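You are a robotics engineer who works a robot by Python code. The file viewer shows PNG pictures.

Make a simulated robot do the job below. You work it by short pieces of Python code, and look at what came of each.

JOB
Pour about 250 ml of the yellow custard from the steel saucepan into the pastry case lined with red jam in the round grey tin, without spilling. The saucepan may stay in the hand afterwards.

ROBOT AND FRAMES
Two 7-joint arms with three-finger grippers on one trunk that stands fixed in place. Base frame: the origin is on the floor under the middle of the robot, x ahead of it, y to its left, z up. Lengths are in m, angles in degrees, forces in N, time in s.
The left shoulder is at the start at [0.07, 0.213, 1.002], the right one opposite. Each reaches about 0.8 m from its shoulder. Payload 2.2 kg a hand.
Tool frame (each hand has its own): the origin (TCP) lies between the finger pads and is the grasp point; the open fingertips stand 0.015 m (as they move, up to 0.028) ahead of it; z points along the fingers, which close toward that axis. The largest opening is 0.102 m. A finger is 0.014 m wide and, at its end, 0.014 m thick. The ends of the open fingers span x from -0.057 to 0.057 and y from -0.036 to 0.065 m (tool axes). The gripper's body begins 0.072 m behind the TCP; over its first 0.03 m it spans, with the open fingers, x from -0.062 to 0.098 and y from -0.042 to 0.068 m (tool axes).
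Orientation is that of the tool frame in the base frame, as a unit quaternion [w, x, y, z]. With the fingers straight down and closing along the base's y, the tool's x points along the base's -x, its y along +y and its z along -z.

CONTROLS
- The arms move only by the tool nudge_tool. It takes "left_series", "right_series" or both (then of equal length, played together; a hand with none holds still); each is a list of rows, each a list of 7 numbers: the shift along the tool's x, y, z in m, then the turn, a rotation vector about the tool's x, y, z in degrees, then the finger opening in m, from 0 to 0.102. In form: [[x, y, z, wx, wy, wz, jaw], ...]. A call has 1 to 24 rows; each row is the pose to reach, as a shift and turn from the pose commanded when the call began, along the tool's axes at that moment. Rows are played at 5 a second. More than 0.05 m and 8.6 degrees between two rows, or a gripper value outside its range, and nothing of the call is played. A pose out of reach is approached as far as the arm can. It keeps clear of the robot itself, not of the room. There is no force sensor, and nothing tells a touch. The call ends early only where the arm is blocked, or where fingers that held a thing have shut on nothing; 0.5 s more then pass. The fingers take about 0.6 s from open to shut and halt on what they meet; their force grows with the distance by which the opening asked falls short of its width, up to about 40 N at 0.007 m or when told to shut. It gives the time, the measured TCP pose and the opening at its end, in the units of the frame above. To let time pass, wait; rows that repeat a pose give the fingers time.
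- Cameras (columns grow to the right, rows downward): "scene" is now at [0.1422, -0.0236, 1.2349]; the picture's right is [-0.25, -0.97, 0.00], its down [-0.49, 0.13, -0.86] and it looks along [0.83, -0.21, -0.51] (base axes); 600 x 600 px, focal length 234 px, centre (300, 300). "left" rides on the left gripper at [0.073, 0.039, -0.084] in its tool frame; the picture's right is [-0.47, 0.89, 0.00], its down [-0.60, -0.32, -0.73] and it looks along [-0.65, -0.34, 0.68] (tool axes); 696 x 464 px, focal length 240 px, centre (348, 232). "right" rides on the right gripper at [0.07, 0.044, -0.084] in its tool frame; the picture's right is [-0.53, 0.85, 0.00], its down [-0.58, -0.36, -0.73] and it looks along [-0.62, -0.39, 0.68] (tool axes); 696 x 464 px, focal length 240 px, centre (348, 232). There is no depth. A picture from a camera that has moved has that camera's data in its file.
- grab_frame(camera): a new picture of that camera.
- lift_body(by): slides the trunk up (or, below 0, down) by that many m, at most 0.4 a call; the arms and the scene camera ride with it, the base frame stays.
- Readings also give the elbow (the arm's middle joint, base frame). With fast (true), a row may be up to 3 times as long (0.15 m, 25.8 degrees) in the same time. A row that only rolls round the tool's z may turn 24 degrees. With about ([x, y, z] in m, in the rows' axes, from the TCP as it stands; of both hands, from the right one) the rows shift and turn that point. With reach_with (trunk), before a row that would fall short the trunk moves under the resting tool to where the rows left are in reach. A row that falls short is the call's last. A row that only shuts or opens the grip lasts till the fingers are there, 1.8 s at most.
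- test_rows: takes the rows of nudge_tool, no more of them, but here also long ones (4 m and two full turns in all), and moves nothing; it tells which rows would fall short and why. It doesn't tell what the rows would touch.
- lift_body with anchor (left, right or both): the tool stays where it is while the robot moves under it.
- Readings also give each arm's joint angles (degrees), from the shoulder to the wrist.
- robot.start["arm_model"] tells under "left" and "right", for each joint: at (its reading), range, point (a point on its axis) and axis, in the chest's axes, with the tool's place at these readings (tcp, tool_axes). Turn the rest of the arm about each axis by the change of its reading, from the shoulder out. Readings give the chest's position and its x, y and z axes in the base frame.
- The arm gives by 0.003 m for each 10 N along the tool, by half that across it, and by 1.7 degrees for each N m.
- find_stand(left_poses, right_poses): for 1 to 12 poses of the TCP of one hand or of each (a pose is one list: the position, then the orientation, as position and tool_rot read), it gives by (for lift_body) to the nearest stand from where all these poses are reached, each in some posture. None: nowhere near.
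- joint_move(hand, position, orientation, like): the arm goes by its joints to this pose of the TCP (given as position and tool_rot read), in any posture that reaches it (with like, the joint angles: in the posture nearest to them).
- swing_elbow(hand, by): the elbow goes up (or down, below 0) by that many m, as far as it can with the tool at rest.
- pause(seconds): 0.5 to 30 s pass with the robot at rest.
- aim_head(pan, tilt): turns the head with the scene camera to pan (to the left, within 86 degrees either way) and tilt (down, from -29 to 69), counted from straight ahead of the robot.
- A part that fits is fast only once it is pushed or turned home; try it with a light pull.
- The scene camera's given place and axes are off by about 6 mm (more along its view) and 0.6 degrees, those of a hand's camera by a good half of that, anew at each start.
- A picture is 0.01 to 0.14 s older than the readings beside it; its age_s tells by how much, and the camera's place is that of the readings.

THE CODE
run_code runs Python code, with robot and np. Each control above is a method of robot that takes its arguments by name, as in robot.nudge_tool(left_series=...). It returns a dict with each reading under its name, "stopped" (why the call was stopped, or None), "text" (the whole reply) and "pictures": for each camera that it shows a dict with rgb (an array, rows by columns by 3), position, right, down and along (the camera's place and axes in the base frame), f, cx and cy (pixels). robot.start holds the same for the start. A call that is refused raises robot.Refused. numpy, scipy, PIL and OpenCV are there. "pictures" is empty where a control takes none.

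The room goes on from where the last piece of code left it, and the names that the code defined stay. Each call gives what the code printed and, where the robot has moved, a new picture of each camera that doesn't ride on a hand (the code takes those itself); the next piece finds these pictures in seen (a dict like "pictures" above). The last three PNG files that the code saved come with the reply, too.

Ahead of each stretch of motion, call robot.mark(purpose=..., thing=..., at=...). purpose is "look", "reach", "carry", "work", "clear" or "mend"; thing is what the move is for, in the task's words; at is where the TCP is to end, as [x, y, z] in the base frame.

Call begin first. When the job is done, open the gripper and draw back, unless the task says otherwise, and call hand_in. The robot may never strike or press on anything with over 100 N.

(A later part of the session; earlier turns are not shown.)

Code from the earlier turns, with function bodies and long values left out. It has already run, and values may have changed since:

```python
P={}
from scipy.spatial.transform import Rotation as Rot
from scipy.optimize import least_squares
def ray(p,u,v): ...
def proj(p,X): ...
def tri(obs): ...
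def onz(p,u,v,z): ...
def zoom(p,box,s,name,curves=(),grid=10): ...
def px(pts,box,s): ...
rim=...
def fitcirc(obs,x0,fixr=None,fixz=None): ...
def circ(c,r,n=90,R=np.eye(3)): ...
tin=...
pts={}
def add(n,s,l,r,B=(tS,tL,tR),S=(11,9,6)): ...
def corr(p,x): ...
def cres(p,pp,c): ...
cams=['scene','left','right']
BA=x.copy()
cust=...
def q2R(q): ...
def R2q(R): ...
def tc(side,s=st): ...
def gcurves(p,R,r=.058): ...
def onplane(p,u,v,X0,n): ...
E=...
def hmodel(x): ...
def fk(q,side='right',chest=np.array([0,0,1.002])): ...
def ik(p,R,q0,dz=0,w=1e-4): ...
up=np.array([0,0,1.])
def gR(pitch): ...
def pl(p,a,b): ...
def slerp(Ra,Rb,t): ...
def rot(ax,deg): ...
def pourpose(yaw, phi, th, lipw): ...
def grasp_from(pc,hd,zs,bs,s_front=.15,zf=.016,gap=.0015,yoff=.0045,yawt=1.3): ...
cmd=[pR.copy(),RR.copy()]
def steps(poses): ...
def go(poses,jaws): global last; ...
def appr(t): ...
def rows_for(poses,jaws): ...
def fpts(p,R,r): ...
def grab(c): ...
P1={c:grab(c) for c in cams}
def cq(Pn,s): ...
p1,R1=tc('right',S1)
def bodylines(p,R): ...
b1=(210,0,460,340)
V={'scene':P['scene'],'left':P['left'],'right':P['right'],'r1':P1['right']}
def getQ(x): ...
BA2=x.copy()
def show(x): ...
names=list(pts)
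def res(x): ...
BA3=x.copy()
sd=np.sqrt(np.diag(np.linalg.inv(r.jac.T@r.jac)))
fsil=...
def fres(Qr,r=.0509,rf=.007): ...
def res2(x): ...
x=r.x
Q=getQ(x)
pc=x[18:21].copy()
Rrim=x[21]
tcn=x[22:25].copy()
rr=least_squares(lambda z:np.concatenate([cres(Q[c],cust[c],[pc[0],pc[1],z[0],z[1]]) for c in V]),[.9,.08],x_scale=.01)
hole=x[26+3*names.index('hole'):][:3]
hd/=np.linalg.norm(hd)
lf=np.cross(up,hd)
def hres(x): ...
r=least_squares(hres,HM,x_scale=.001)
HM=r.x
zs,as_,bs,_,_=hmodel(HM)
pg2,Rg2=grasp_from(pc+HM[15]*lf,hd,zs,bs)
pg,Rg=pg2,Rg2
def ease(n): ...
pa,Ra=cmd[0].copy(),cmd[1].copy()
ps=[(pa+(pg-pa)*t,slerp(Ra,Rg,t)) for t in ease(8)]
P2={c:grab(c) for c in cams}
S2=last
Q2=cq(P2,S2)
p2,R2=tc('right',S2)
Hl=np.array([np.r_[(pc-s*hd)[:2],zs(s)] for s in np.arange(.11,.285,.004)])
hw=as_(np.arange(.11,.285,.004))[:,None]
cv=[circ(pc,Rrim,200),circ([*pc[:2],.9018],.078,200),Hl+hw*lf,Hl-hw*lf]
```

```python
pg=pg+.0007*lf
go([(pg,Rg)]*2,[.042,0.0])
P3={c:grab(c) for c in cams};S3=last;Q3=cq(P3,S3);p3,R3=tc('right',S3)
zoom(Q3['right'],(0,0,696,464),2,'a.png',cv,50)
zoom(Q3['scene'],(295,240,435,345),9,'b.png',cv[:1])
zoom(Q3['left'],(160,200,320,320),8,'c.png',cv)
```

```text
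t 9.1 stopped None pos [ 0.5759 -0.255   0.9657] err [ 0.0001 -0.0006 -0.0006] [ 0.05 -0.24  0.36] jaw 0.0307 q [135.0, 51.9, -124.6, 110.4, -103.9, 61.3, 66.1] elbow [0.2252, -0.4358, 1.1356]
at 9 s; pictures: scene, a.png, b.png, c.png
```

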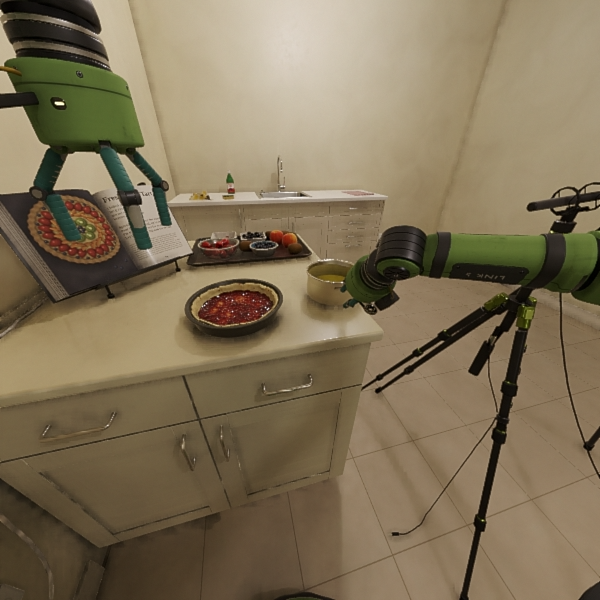

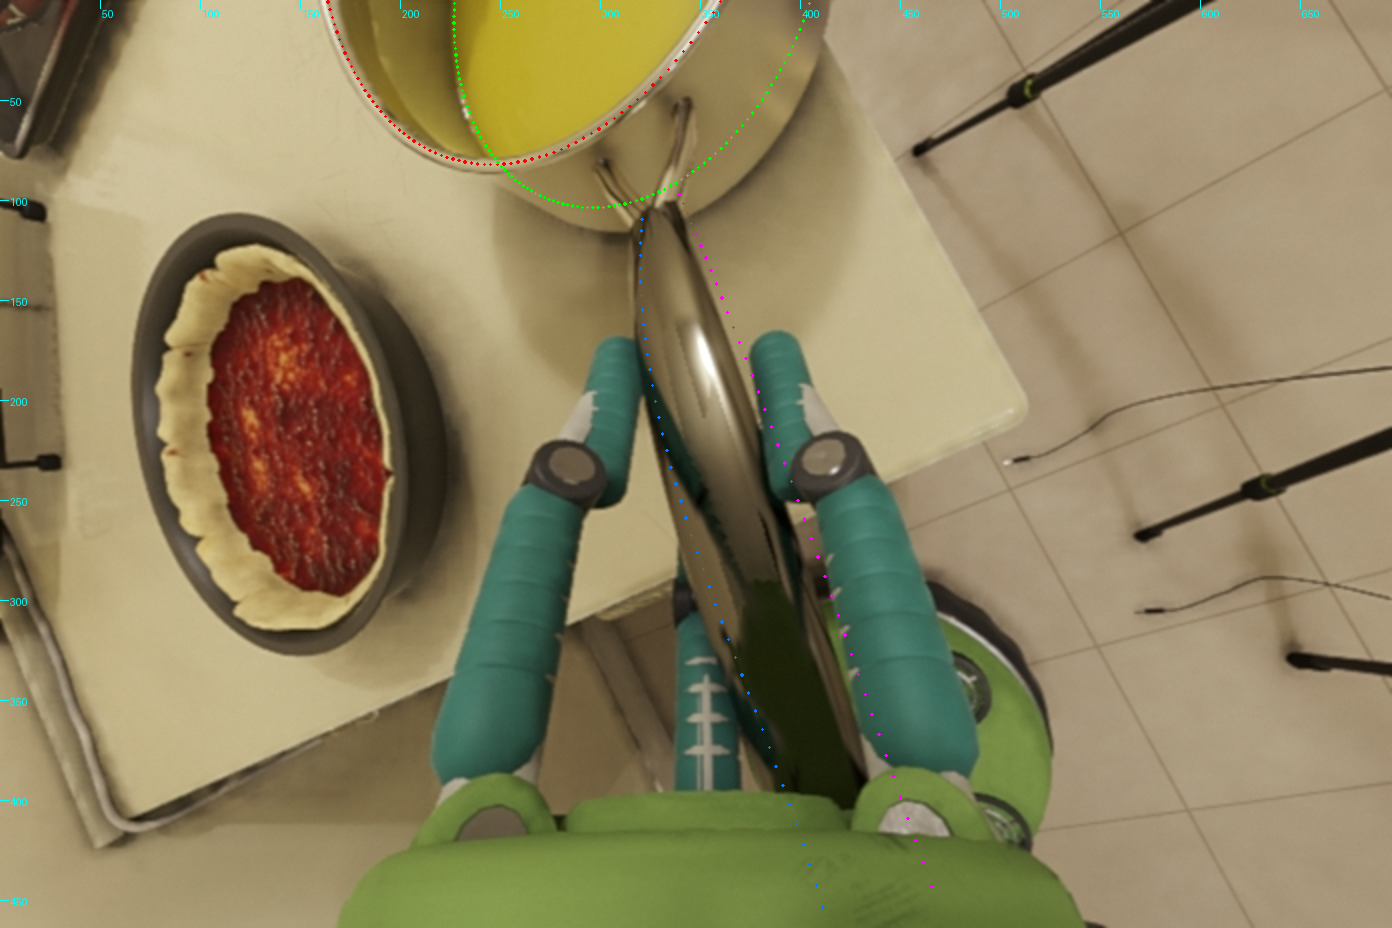

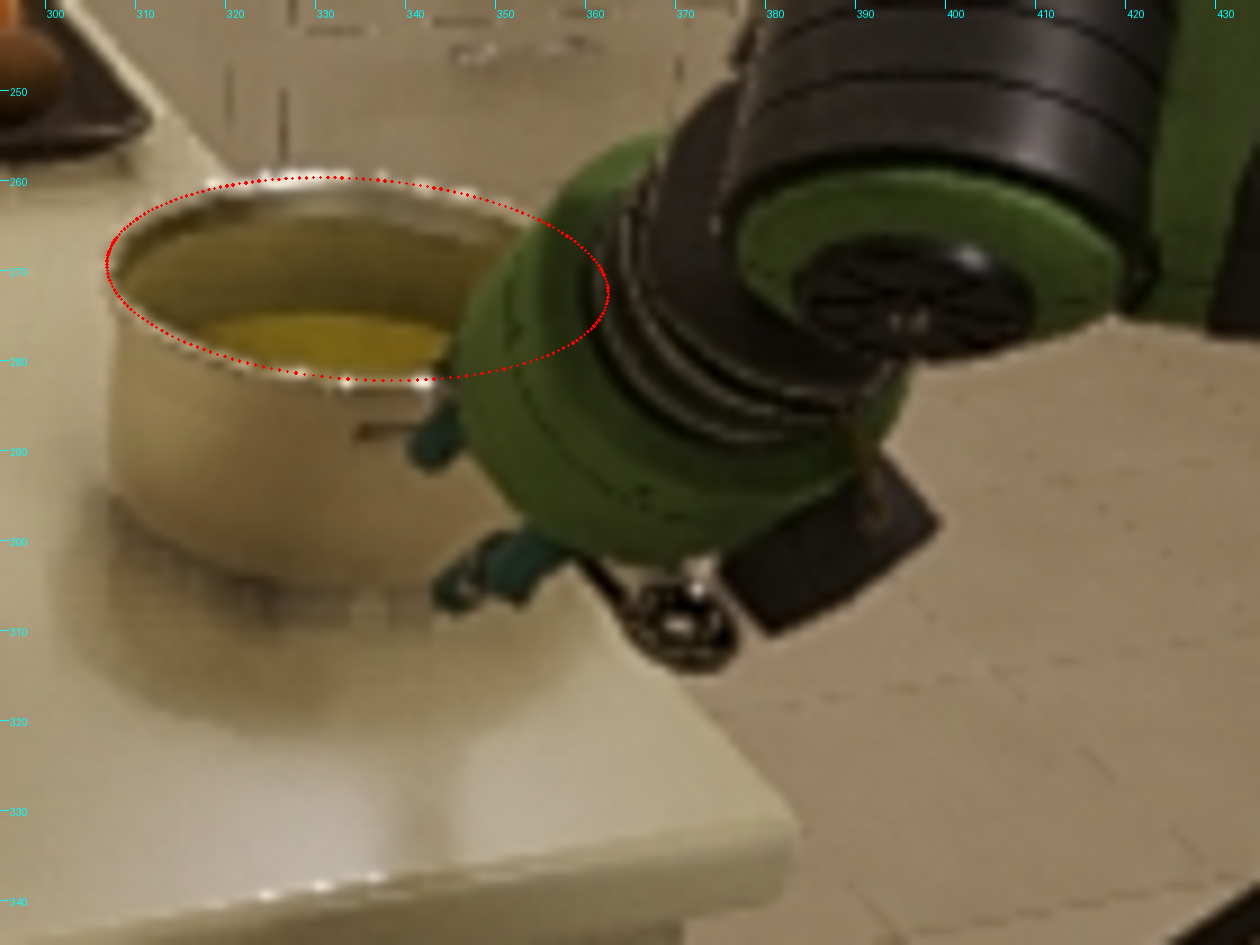

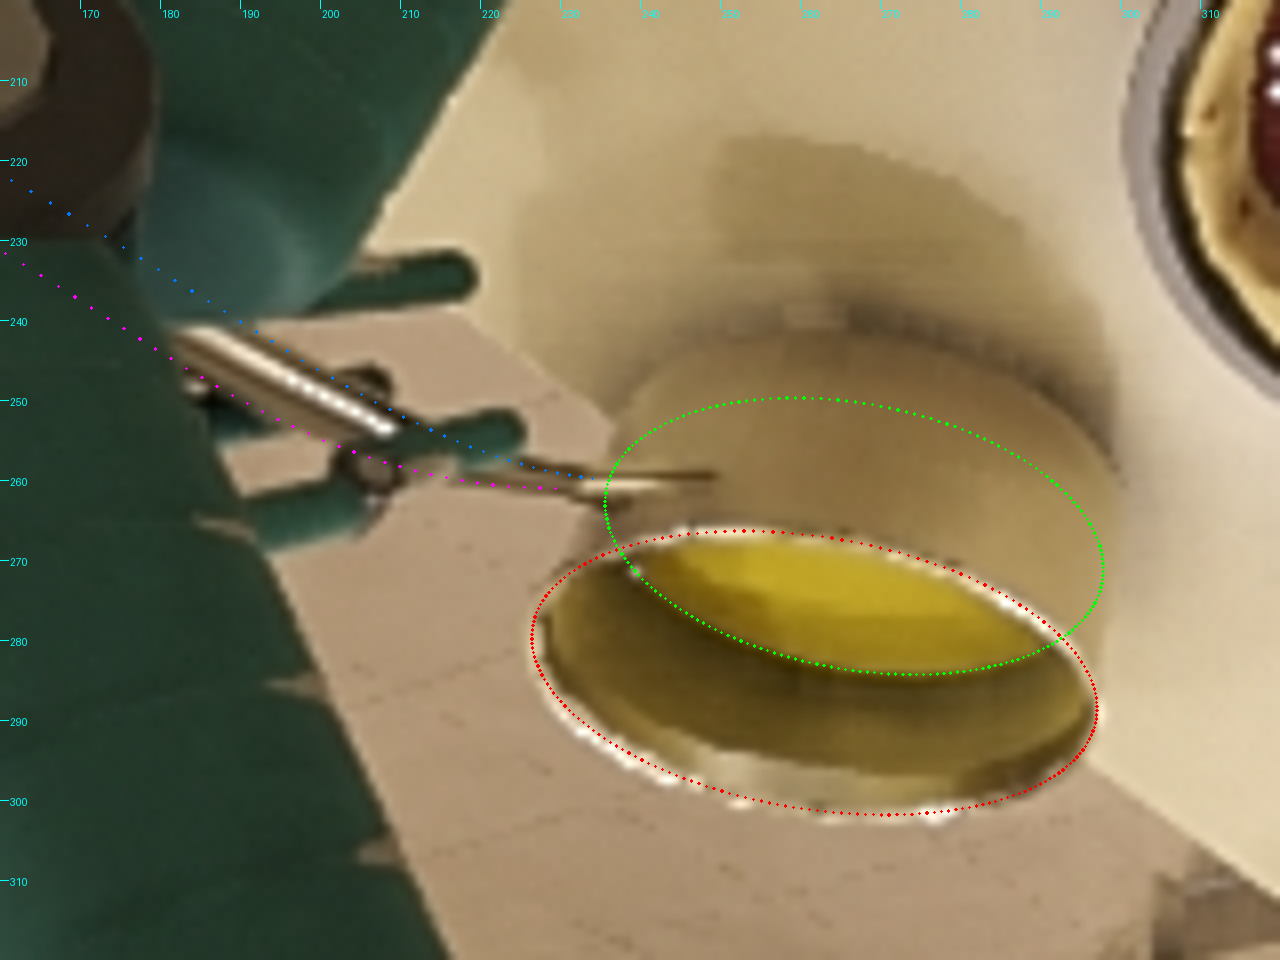

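```python
pl_=pg+[0,.005,.035];Rl=rot(lf,-2.5)@Rg
robot.mark(purpose='carry',thing='steel saucepan',at=[.59,-.13,1.035])
go([(pg+(pl_-pg)*t,slerp(Rg,Rl,t)) for t in ease(6)],0)
P4={c:grab(c) for c in cams};S4=last;Q4=cq(P4,S4);p4,R4=tc('right',S4)
mv=lambda X,p,R:(X-p3)@R3@R.T+p
cv4=[mv(c,p4,R4) for c in cv]
zoom(Q4['right'],(0,0,696,464),2,'a.png',cv4,50)
zoom(Q4['scene'],(295,225,435,330),9,'b.png',cv4[:1])
zoom(Q4['left'],(160,210,320,330),8,'c.png',cv4)
```

```text
t 11.7 stopped None pos [ 0.5771 -0.2501  0.9992] err [ 0.0013 -0.0007 -0.0021] [0.12 0.4  0.06] jaw 0.0304 q [137.3, 51.0, -121.9, 109.4, -102.0, 64.1, 65.2] elbow [0.2248, -0.4345, 1.1418]
at 12 s; pictures: scene, a.png, b.png, c.png
```

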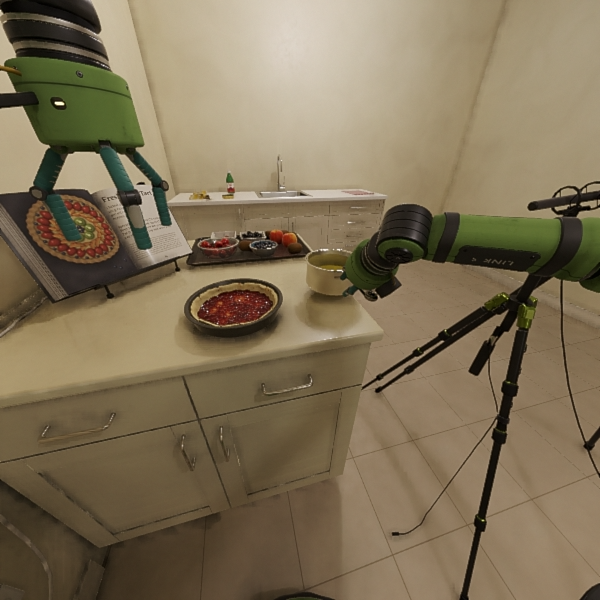

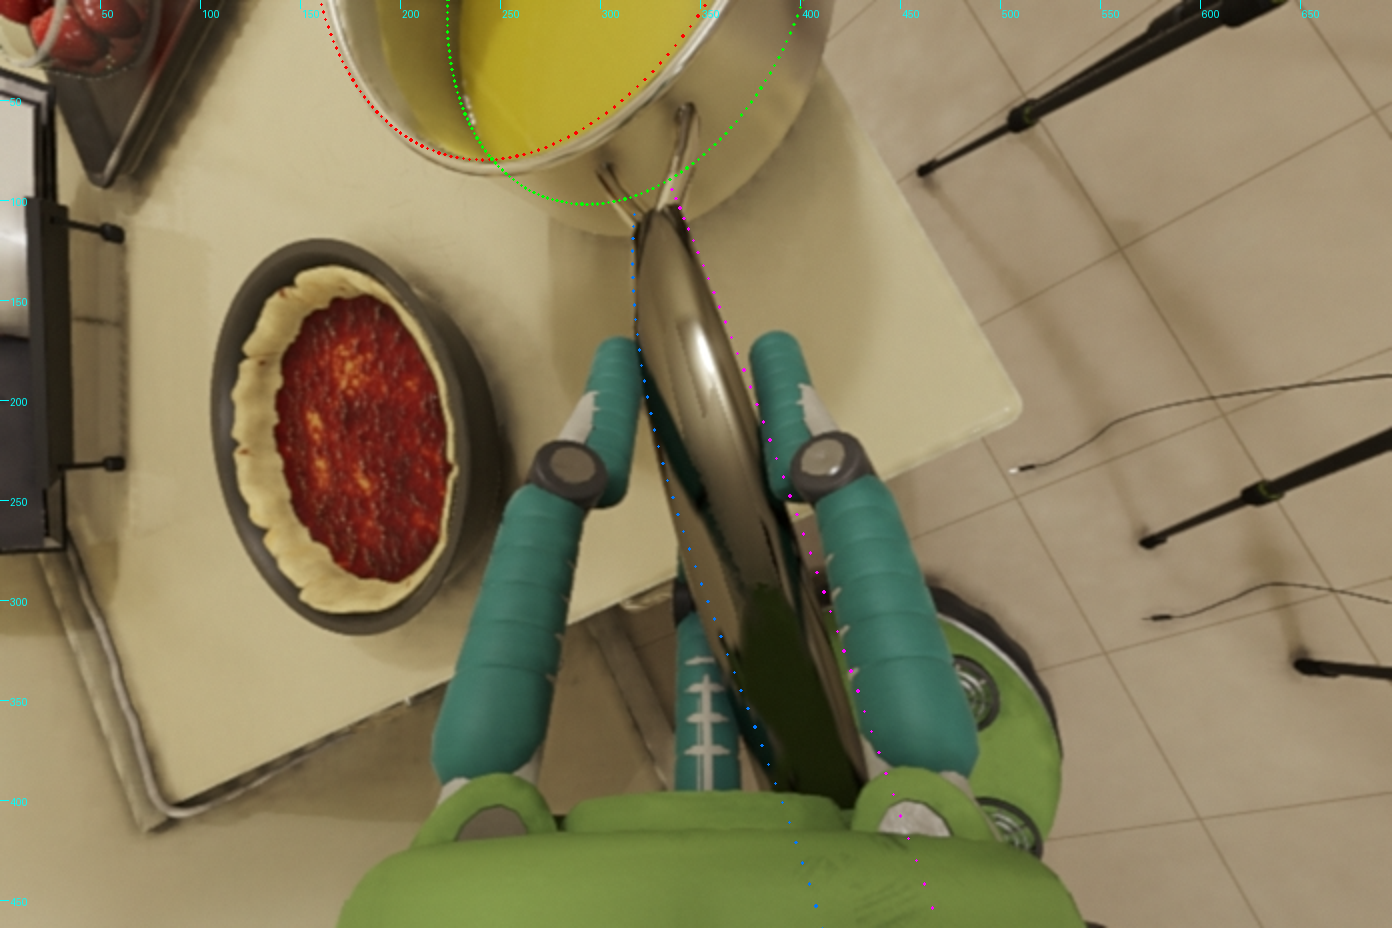

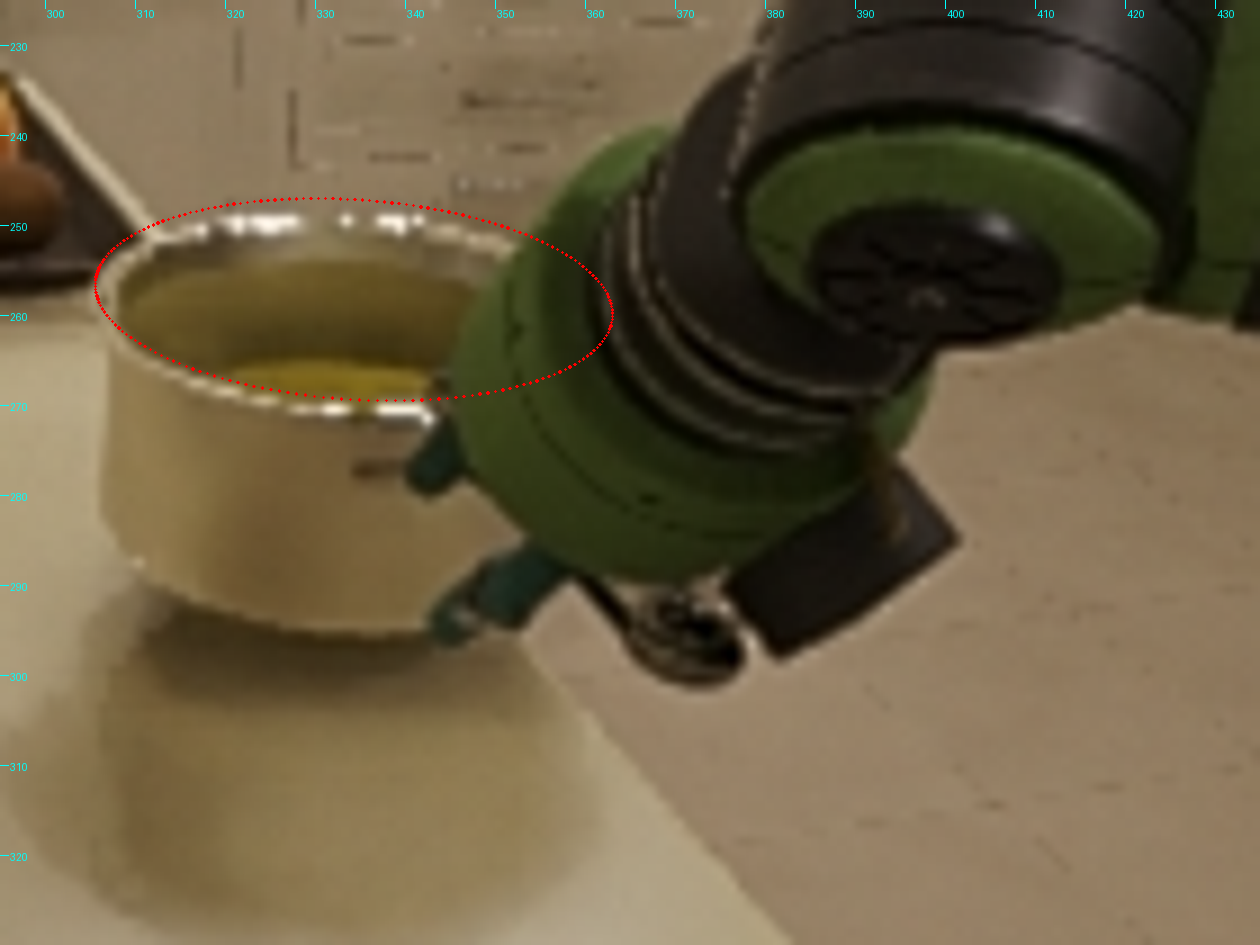

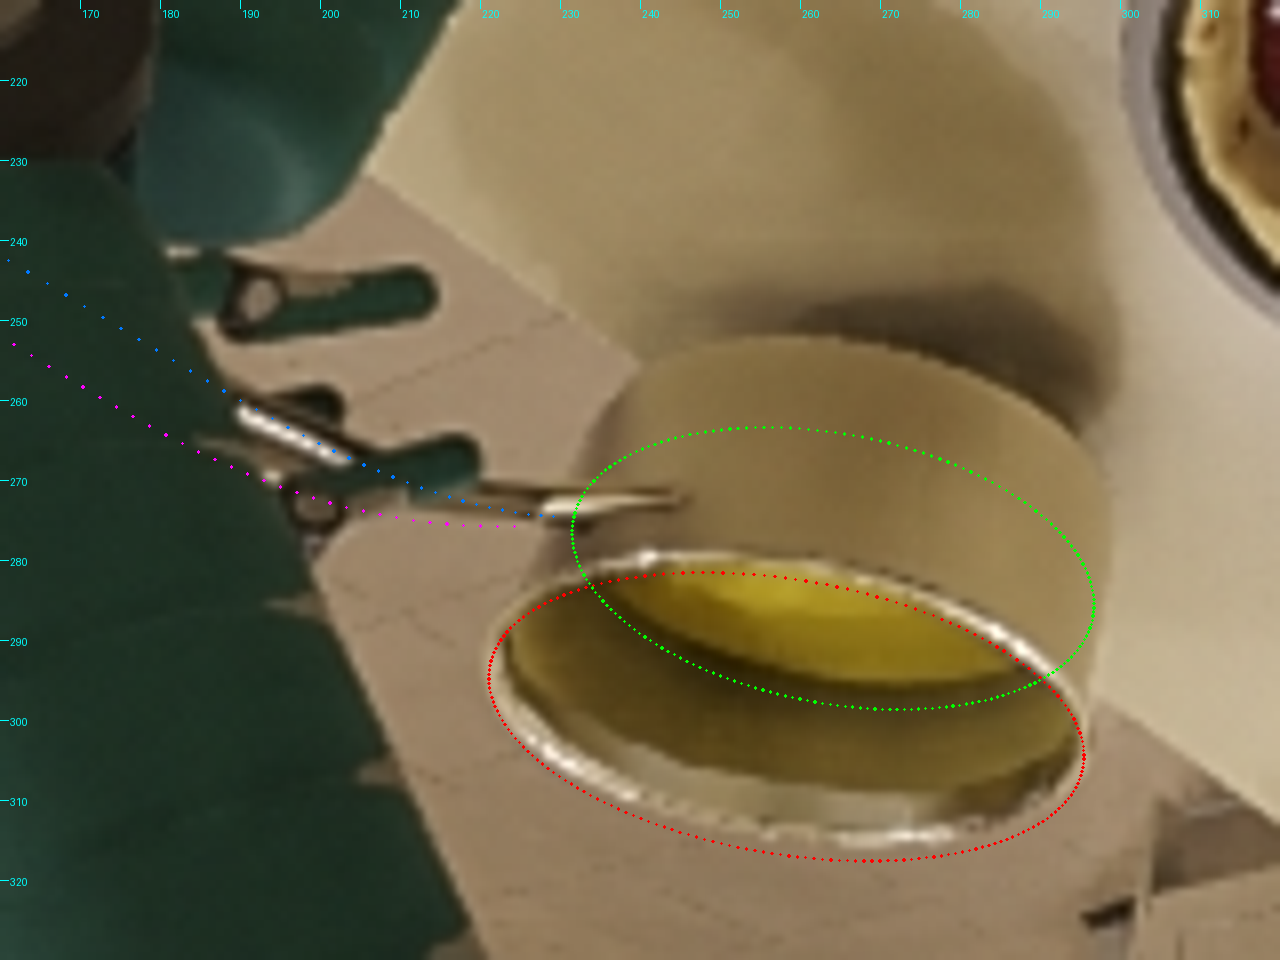

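```python
Rp0=np.stack([hd,lf,up],1)
def cdist(p,pp,C3):
    C=proj(p,C3);out=[]
    for q in pp:
        i=np.argmin(((C[:-1]-q)**2).sum(1));t=C[i+1]-C[i];t/=np.linalg.norm(t);out.append((q-C[i])@[t[1],-t[0]])
    return np.array(out)
def fitpan(Qn,obs,c0,R0,sg={'scene':.5,'left':.5,'right':2.}):
    def f(x):
        R=Rot.from_rotvec(x[3:]).as_matrix()@R0
        return np.r_[np.concatenate([cdist(Qn[c],obs[c],circ(c0+x[:3],Rrim,721,R))/sg[c] for c in obs]),x[:3]/.02,x[3:]/.1]
    r=least_squares(f,np.zeros(6),x_scale=.01);print('d',r.x[:3],np.degrees(r.x[3:]).round(2),'rms',r.fun.std().round(2))
    return c0+r.x[:3],Rot.from_rotvec(r.x[3:]).as_matrix()@R0
o4={'scene':px([(105,290),(145,245),(200,230),(270,221),(345,220),(400,225),(490,245),(135,352),(185,382),(245,400),(335,409),(400,410)],(295,225),9),
'left':px([(500,670),(520,612),(575,577),(650,556),(730,557),(860,580),(950,610),(1000,632),(1045,668),(1078,730),(1040,800),(930,834),(840,835),(720,820),(630,795),(555,752)],(160,210),8),
'right':px([(336,20),(365,88),(410,140),(470,168),(540,162),(610,127),(670,75),(712,20)],(0,0),2)}
c4,Rp4=fitpan(Q4,o4,mv(pc,p4,R4),R4@R3.T@Rp0);print(c4,Rp4[:,2])
def setrel(c,Rp):
    global relp,relR
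    relp=Rp.T@(cmd[0]-c);relR=Rp.T@cmd[1]
setrel(c4,Rp4)
def tool(c,Rp): return c+Rp@relp,Rp@relR
Hout=.081;YAW=50
dpo=rot(up,YAW)@lf
def panR(yaw,th): return rot(up,yaw)@Rp0@rot([1,0,0],-th)
def panat(lipxy,low,yaw,th):
    R=panR(yaw,th);lip=np.r_[lipxy,low+Hout*np.cos(np.radians(th))];return lip-R[:,1]*Rrim,R
lipT=(tcn+.005*dpo)[:2]
ss=lambda t:(lambda u:u*u*(3-2*u))(np.clip(t,0,1))
lip0=(c4+Rp4[:,1]*Rrim)[:2];low0=c4[2]-Hout
cT=panat(lipT,.915,YAW,27)[0]
def carry(t):
    u=ss(t/.85);th=27*ss((t-.5)/.5);low=low0+(.945-low0)*ss(t/.25)-(.945-.915)*ss((t-.7)/.3)
    c,R=panat(lip0,low,YAW*u,th);c[:2]=c4[:2]+(cT[:2]-c4[:2])*u
    return c,slerp(Rp4@Rp0.T,np.eye(3),ss(t/.3))@R
obst=np.vstack([circ(tcn,.128),circ(tcn,.115),circ([*tcn[:2],.907],.10)]+[circ([*tcn[:2],.892],r_) for r_ in np.arange(.01,.1,.01)])
def clear(c,R):
    X=(obst-c)@R;dr=np.hypot(X[:,0],X[:,1])-.084;dz=np.maximum(-Hout-X[:,2],X[:,2])
    return np.hypot(np.maximum(dr,0),np.maximum(dz,0)).min()
pp=[carry(t) for t in np.linspace(0,1,25)[1:]];ps=[tool(*a) for a in pp]
print(np.round([clear(*a) for a in pp],3),steps(ps),ps[-1][0])
print([round(clear(*panat(lipT,.915,YAW,th)),3) for th in range(25,65,5)])
C_=np.array([c4]+[a[0] for a in pp]);print('acc',np.abs(np.diff(C_,2,axis=0)).max()/.04)
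print(robot.test_rows(right_series=rows_for(ps[1::2]+[tool(*panat(lipT,.915,YAW,th)) for th in [35,45,55,62]],0))['text'])
```

```text
d [-0.001  -0.0001 -0.0054] [ 0.69  1.08 -0.55] rms 0.63
[ 0.7513 -0.2762  0.9863] [-0.0133 -0.0082  0.9999]
[0.081 0.076 0.07  0.063 0.055 0.046 0.036 0.031 0.031 0.031 0.031 0.031 0.031 0.032 0.034 0.037 0.041 0.042 0.041 0.038 0.033 0.028 0.024 0.023] (np.float64(0.01047004542892263), np.float64(3.888191910365362)) [ 0.6211 -0.1477  1.0381]
[np.float64(0.023), np.float64(0.023), np.float64(0.023), np.float64(0.023), np.float64(0.022), np.float64(0.023), np.float64(0.022), np.float64(0.023)]
acc 0.1102273772873863
every row is in reach
at 12 s; pictures: scene
```

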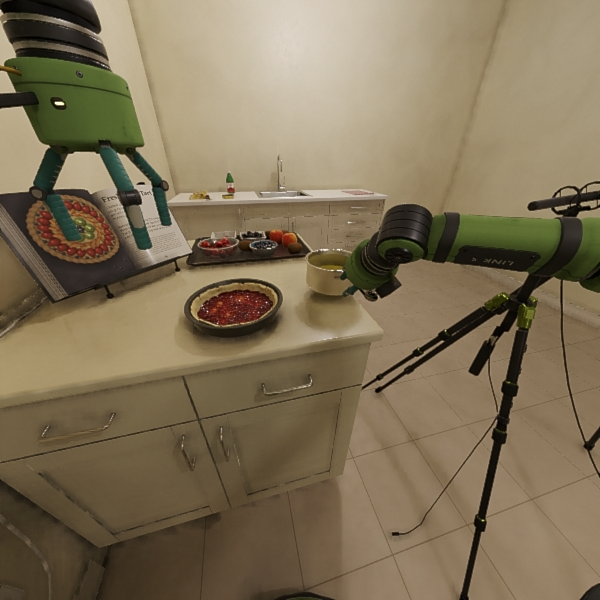

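```python
robot.mark(purpose='carry',thing='steel saucepan',at=ps[-1][0].tolist())
go(ps,0)
LOG={}
def look(tag,c,R):
    Pn={k:grab(k) for k in cams};Qn=cq(Pn,last);LOG[tag]=(Pn,Qn,last,c,R);views(Qn,[circ(c,Rrim,60,R)]);return Qn
vR=(100,0,440,260);vS=(180,235,310,345);vL=(290,160,440,330)
def views(Qn,cv):
    zoom(Qn['right'],vR,4,'a.png',cv,20);zoom(Qn['scene'],vS,10,'b.png',cv);zoom(Qn['left'],vL,8,'c.png',cv)
Q5=look(5,*pp[-1])
```

```text
t 17.1 stopped None pos [ 0.6207 -0.1484  1.0367] err [-0.0004 -0.0007 -0.0014] [-0.03  0.31  0.08] jaw 0.0304 q [129.2, 42.5, -112.3, 95.9, -89.6, 49.5, 0.7] elbow [0.2641, -0.3987, 1.1433]
at 17 s; pictures: scene, a.png, b.png, c.png
```

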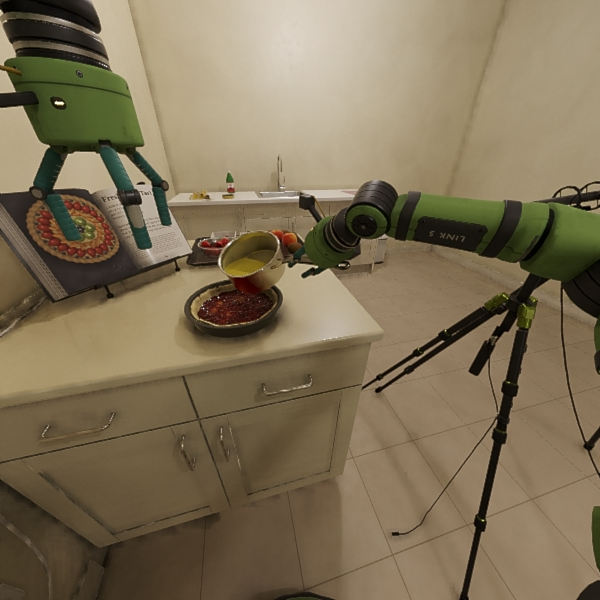

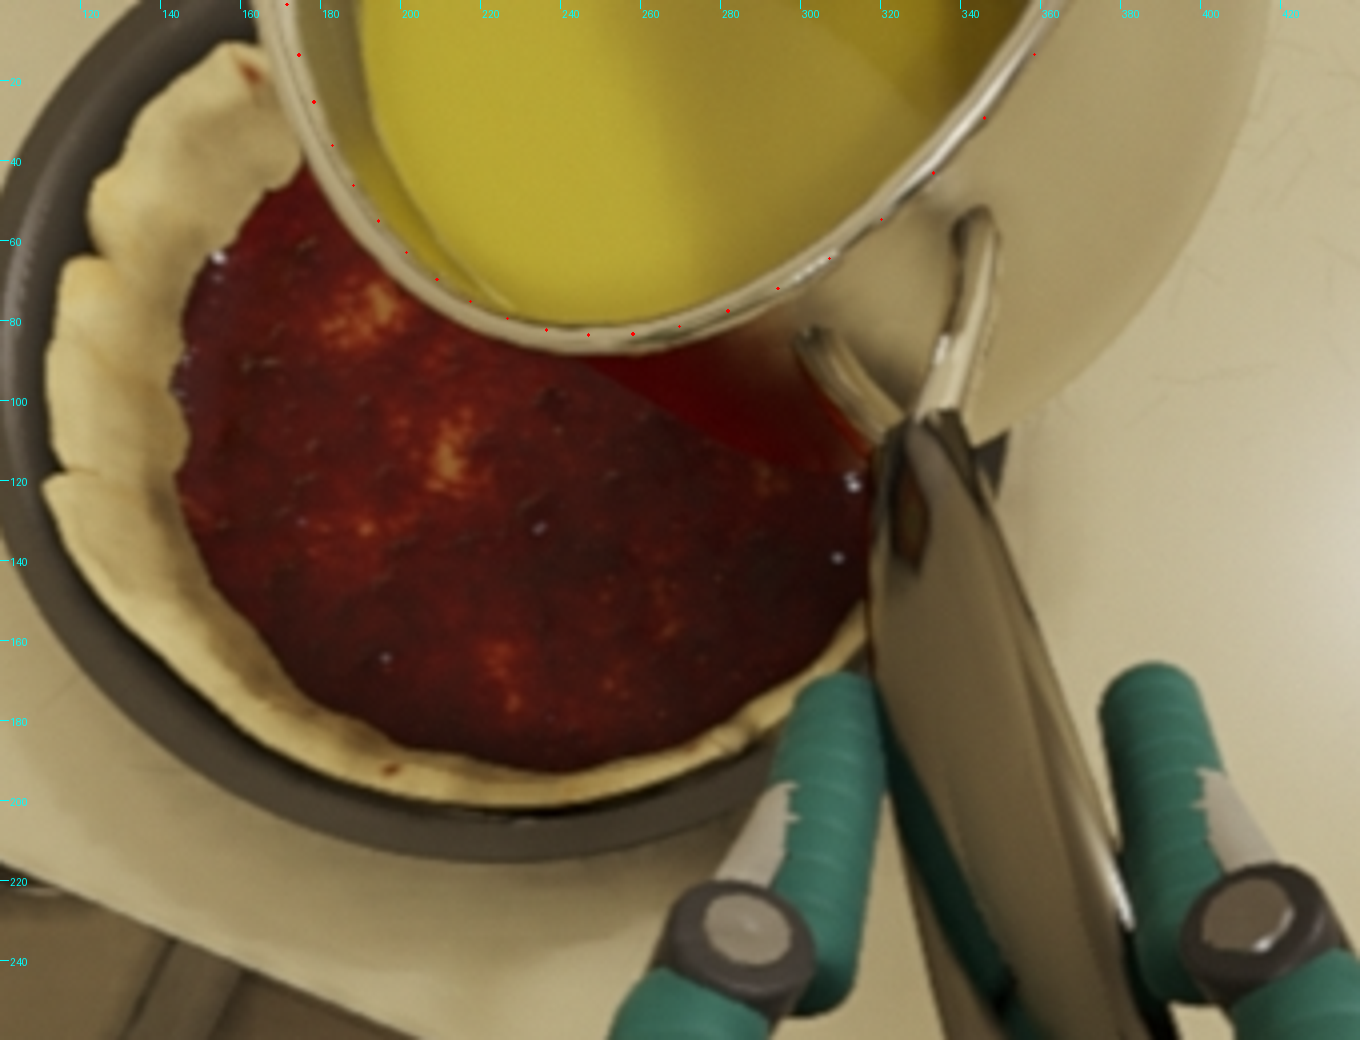

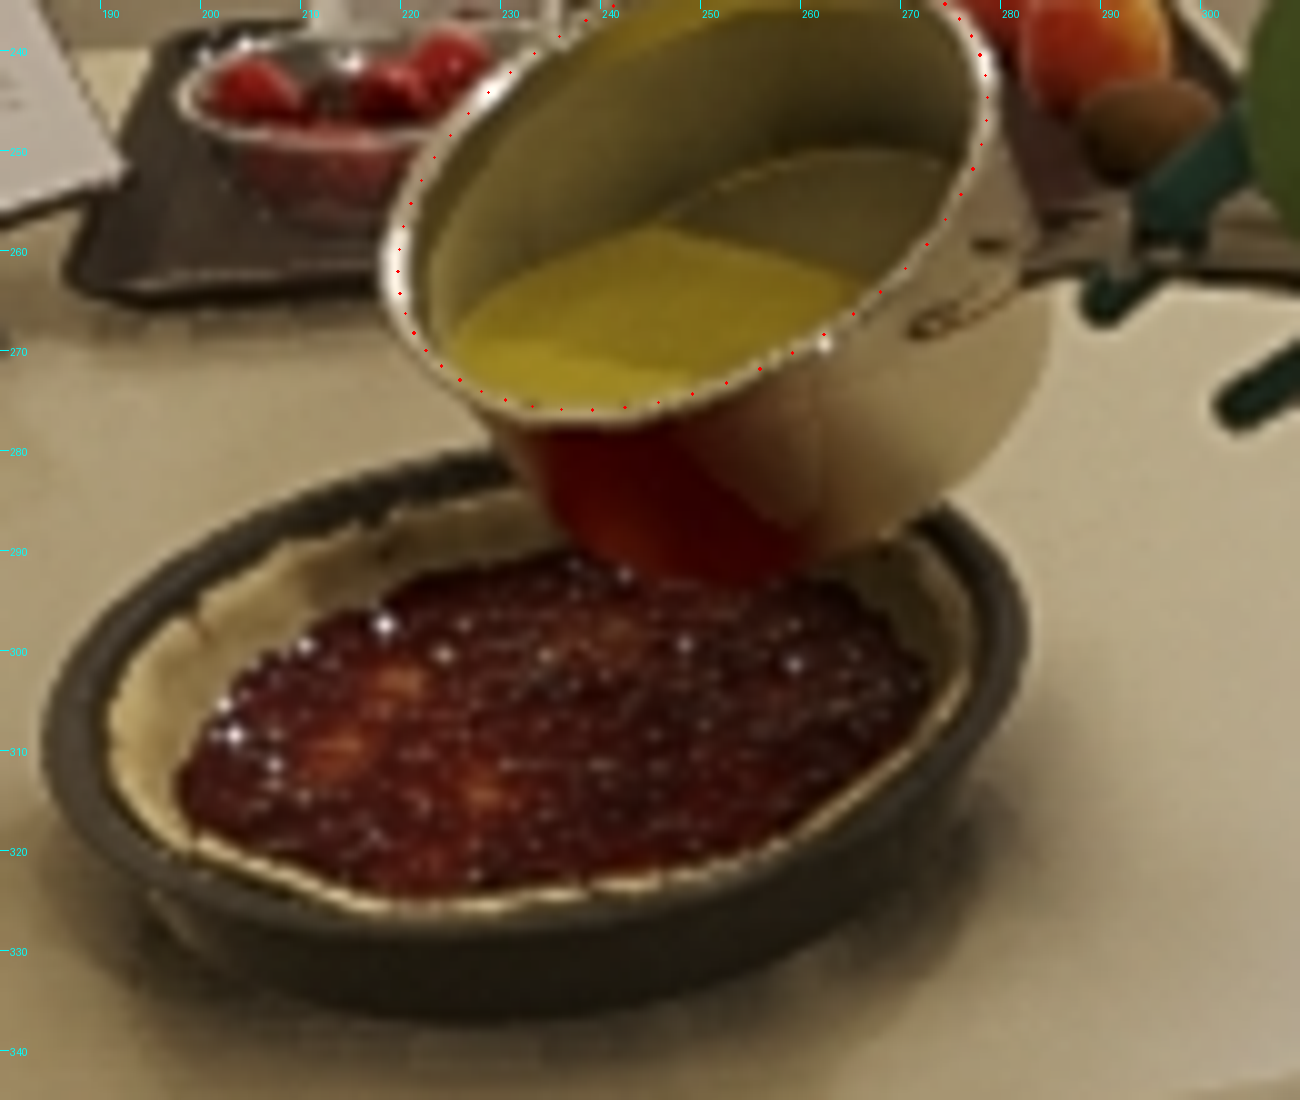

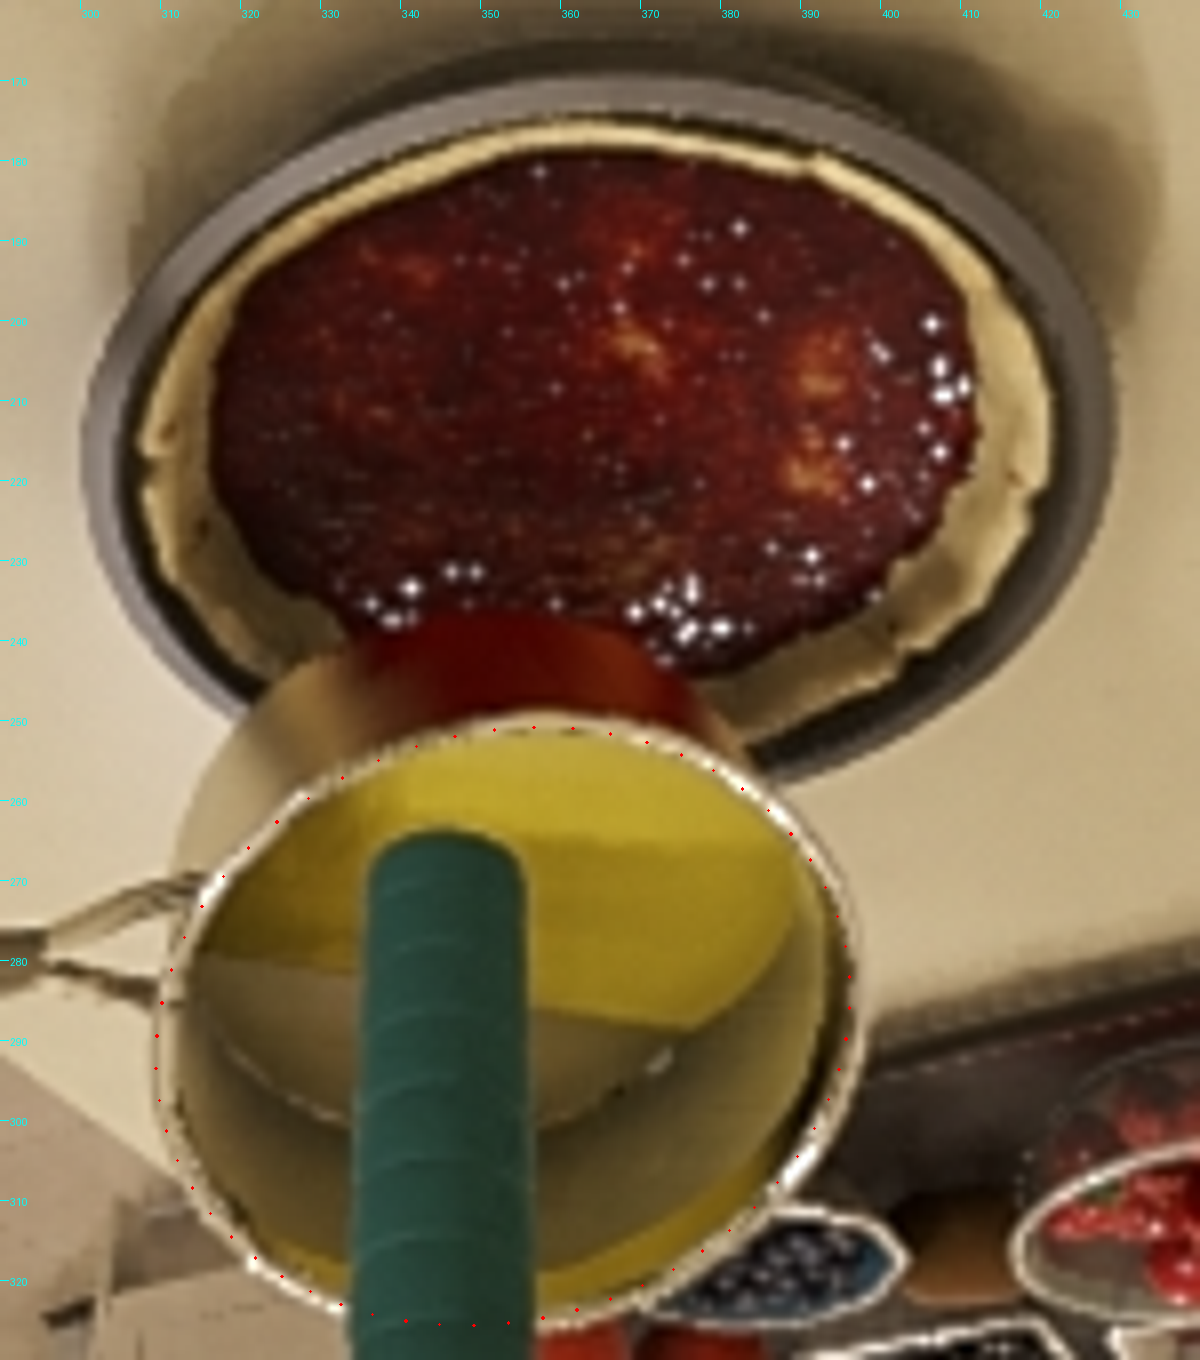

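```python
O5={'rim':{'scene':px([(395,265),(415,185),(490,95),(985,72),(978,165),(925,250),(825,342),(730,384),(600,413),(500,403),(430,355)],vS,10),
'left':px([(550,718),(640,733),(730,775),(780,812),(835,890),(858,980),(845,1080),(797,1168),(720,1250),(620,1307),(330,1305),(260,1267),(190,1180),(160,1070),(172,970),(212,885),(300,797),(400,745),(470,724)],vL,8),
'right':px([(277,20),(305,125),(365,225),(450,297),(530,330),(600,338),(700,323),(800,275),(900,192),(980,103),(1050,10)],vR,4)},
'wall':{'scene':px([(455,335),(490,290),(550,252),(600,235),(635,227)],vS,10),'left':px([(797,870),(790,920),(760,975),(720,1015)],vL,8),'right':px([(360,10),(363,70),(380,135),(415,205),(460,260),(500,295)],vR,4)},
'floor':{'scene':px([(700,237),(770,260),(850,288)],vS,10),'left':px([(280,960),(350,973),(540,1008),(620,1022),(670,1029)],vL,8)},
'edge':{'scene':px([(680,208),(740,177),(810,154),(870,149),(930,157)],vS,10),'left':px([(235,1058),(300,1108),(340,1125),(570,1117),(620,1092),(660,1060)],vL,8)}}
SG={'scene':.4,'left':.4,'right':1.5,'r1':1.}
def wallcurve(c,R,lev,Rt,Rb,Hf,n=721):
    a=np.linspace(-np.pi/2,1.5*np.pi,n);u=np.stack([np.cos(a),np.sin(a),0*a],1)@R.T
    top=c+Rt*u;bot=c+Rb*u-Hf*R[:,2];t=(lev-top[:,2])/(bot[:,2]-top[:,2]);return top+t[:,None]*(bot-top),t
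def floorline(c,R,lev,Hf,n=200):
    o=c-Hf*R[:,2];h=np.cross(up,R[:,2]);h/=np.linalg.norm(h);g=np.cross(R[:,2],h);o=o+g*(lev-o[2])/g[2];return o+np.linspace(-.08,.08,n)[:,None]*h
def vol(c,R,lev,Rt,Rb,Hf,fil=.005):
    z=(np.arange(400)+.5)/400*Hf;r=Rb+(Rt-Rb)*z/Hf-np.where(z<fil,fil-np.sqrt(np.maximum(fil**2-(fil-z)**2,0)),0)
    sn=max(np.hypot(R[2,0],R[2,1]),1e-4);d=np.clip((lev-c[2]-(z-Hf)*R[2,2])/sn/r,-1,1)
    return float((r*r*(np.pi/2+np.arcsin(d)+d*np.sqrt(1-d*d))).sum()*Hf/400*1e6)
def obsres(Qn,O,c,R,lev,Rt,Rb,Hf,Rr):
    o=[cdist(Qn[k],v,circ(c,Rr,721,R))/SG[k] for k,v in O['rim'].items()]
    w,t=wallcurve(c,R,lev,Rt,Rb,Hf)
    o+=[cdist(Qn[k],v,w)/SG[k] for k,v in O['wall'].items()]
    o+=[cdist(Qn[k],v,floorline(c,R,lev,Hf))/SG[k] for k,v in O.get('floor',{}).items()]
    o+=[cdist(Qn[k],v,circ(c-(Hf-.001)*R[:,2],Rb-.002,721,R))/SG[k]/2 for k,v in O.get('edge',{}).items()]
    return np.concatenate(o)
c5,Rp5=pp[-1]
def f(x,conserve):
    c=c5+x[:3];R=Rot.from_rotvec(x[3:6]).as_matrix()@Rp5;lev,Rt,Rb,Hf,Rr,lev0=x[6:12]
    o=[obsres(Q5,O5,c,R,lev,Rt,Rb,Hf,Rr),x[3:6]/.1,[(Rr-Rrim)/.0003]]
    r0=Rt+(Rb-Rt)*(pc[2]-lev0)/Hf
    o+=[np.array(cres(Q[k],cust[k],[pc[0],pc[1],lev0,r0]))/.5 for k in V]
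    if conserve:o+=[[(vol(c,R,lev,Rt,Rb,Hf)-vol(pc,Rp0,lev0,Rt,Rb,Hf))/3]]
    return np.concatenate(o)
for cons in [0,1]:
    r=least_squares(f,np.r_[np.zeros(6),.978,.08,.078,.078,Rrim,.901],x_scale=.01,args=(cons,));x=r.x
    c=c5+x[:3];R=Rot.from_rotvec(x[3:6]).as_matrix()@Rp5
    print(x,'rms',r.fun.std().round(2),'tilt',np.degrees(np.arccos(R[2,2])).round(2),'V',vol(c,R,*x[6:10]),'V0',vol(pc,Rp0,x[11],*x[7:10]))
    print('  sd',np.sqrt(np.diag(np.linalg.inv(r.jac.T@r.jac)))[6:])
G=x[7:10].copy();c5f,R5f,lev5=c,R,x[6]
w,t=wallcurve(c,R,x[6],*G,n=100);views(Q5,[circ(c,Rrim,60,R),w[t<1],floorline(c,R,x[6],G[2],30),circ(c-G[2]*R[:,2],G[1],60,R)])
for th in range(30,60,2):
    c,R=panat(lipT,.915,YAW,th);l=c[2]-G[0]*np.sin(np.radians(th));print(th,[round(vol(c,R,l+h,*G)) for h in [0,.001,.002,.003]])
```

```text
[-0.0011  0.0015  0.0007 -0.014  -0.0129  0.0126  0.9771  0.081   0.0794  0.0702  0.0835  0.8999] rms 0.84 tilt 28.09 V 367.4901555706189 V0 346.92654907454414
  sd [0.0006 0.0007 0.0008 0.0011 0.0002 0.0006]
[-0.0013  0.0015  0.0012 -0.0242 -0.0001  0.0427  0.977   0.0807  0.0796  0.0697  0.0836  0.8998] rms 1.03 tilt 28.0 V 351.1202492734797 V0 338.2801818660132
  sd [0.0006 0.0007 0.0008 0.0012 0.0002 0.0006]
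30 [500, 519, 538, 558]
32 [453, 470, 488, 507]
34 [410, 427, 443, 461]
36 [372, 387, 403, 419]
38 [337, 352, 367, 382]
40 [306, 320, 334, 348]
42 [277, 290, 304, 317]
44 [252, 264, 276, 289]
46 [228, 240, 252, 264]
48 [206, 217, 229, 240]
50 [187, 197, 208, 219]
52 [168, 178, 188, 199]
54 [152, 161, 170, 180]
56 [136, 145, 154, 163]
58 [121, 130, 139, 147]
at 17 s; pictures: a.png, b.png, c.png
```

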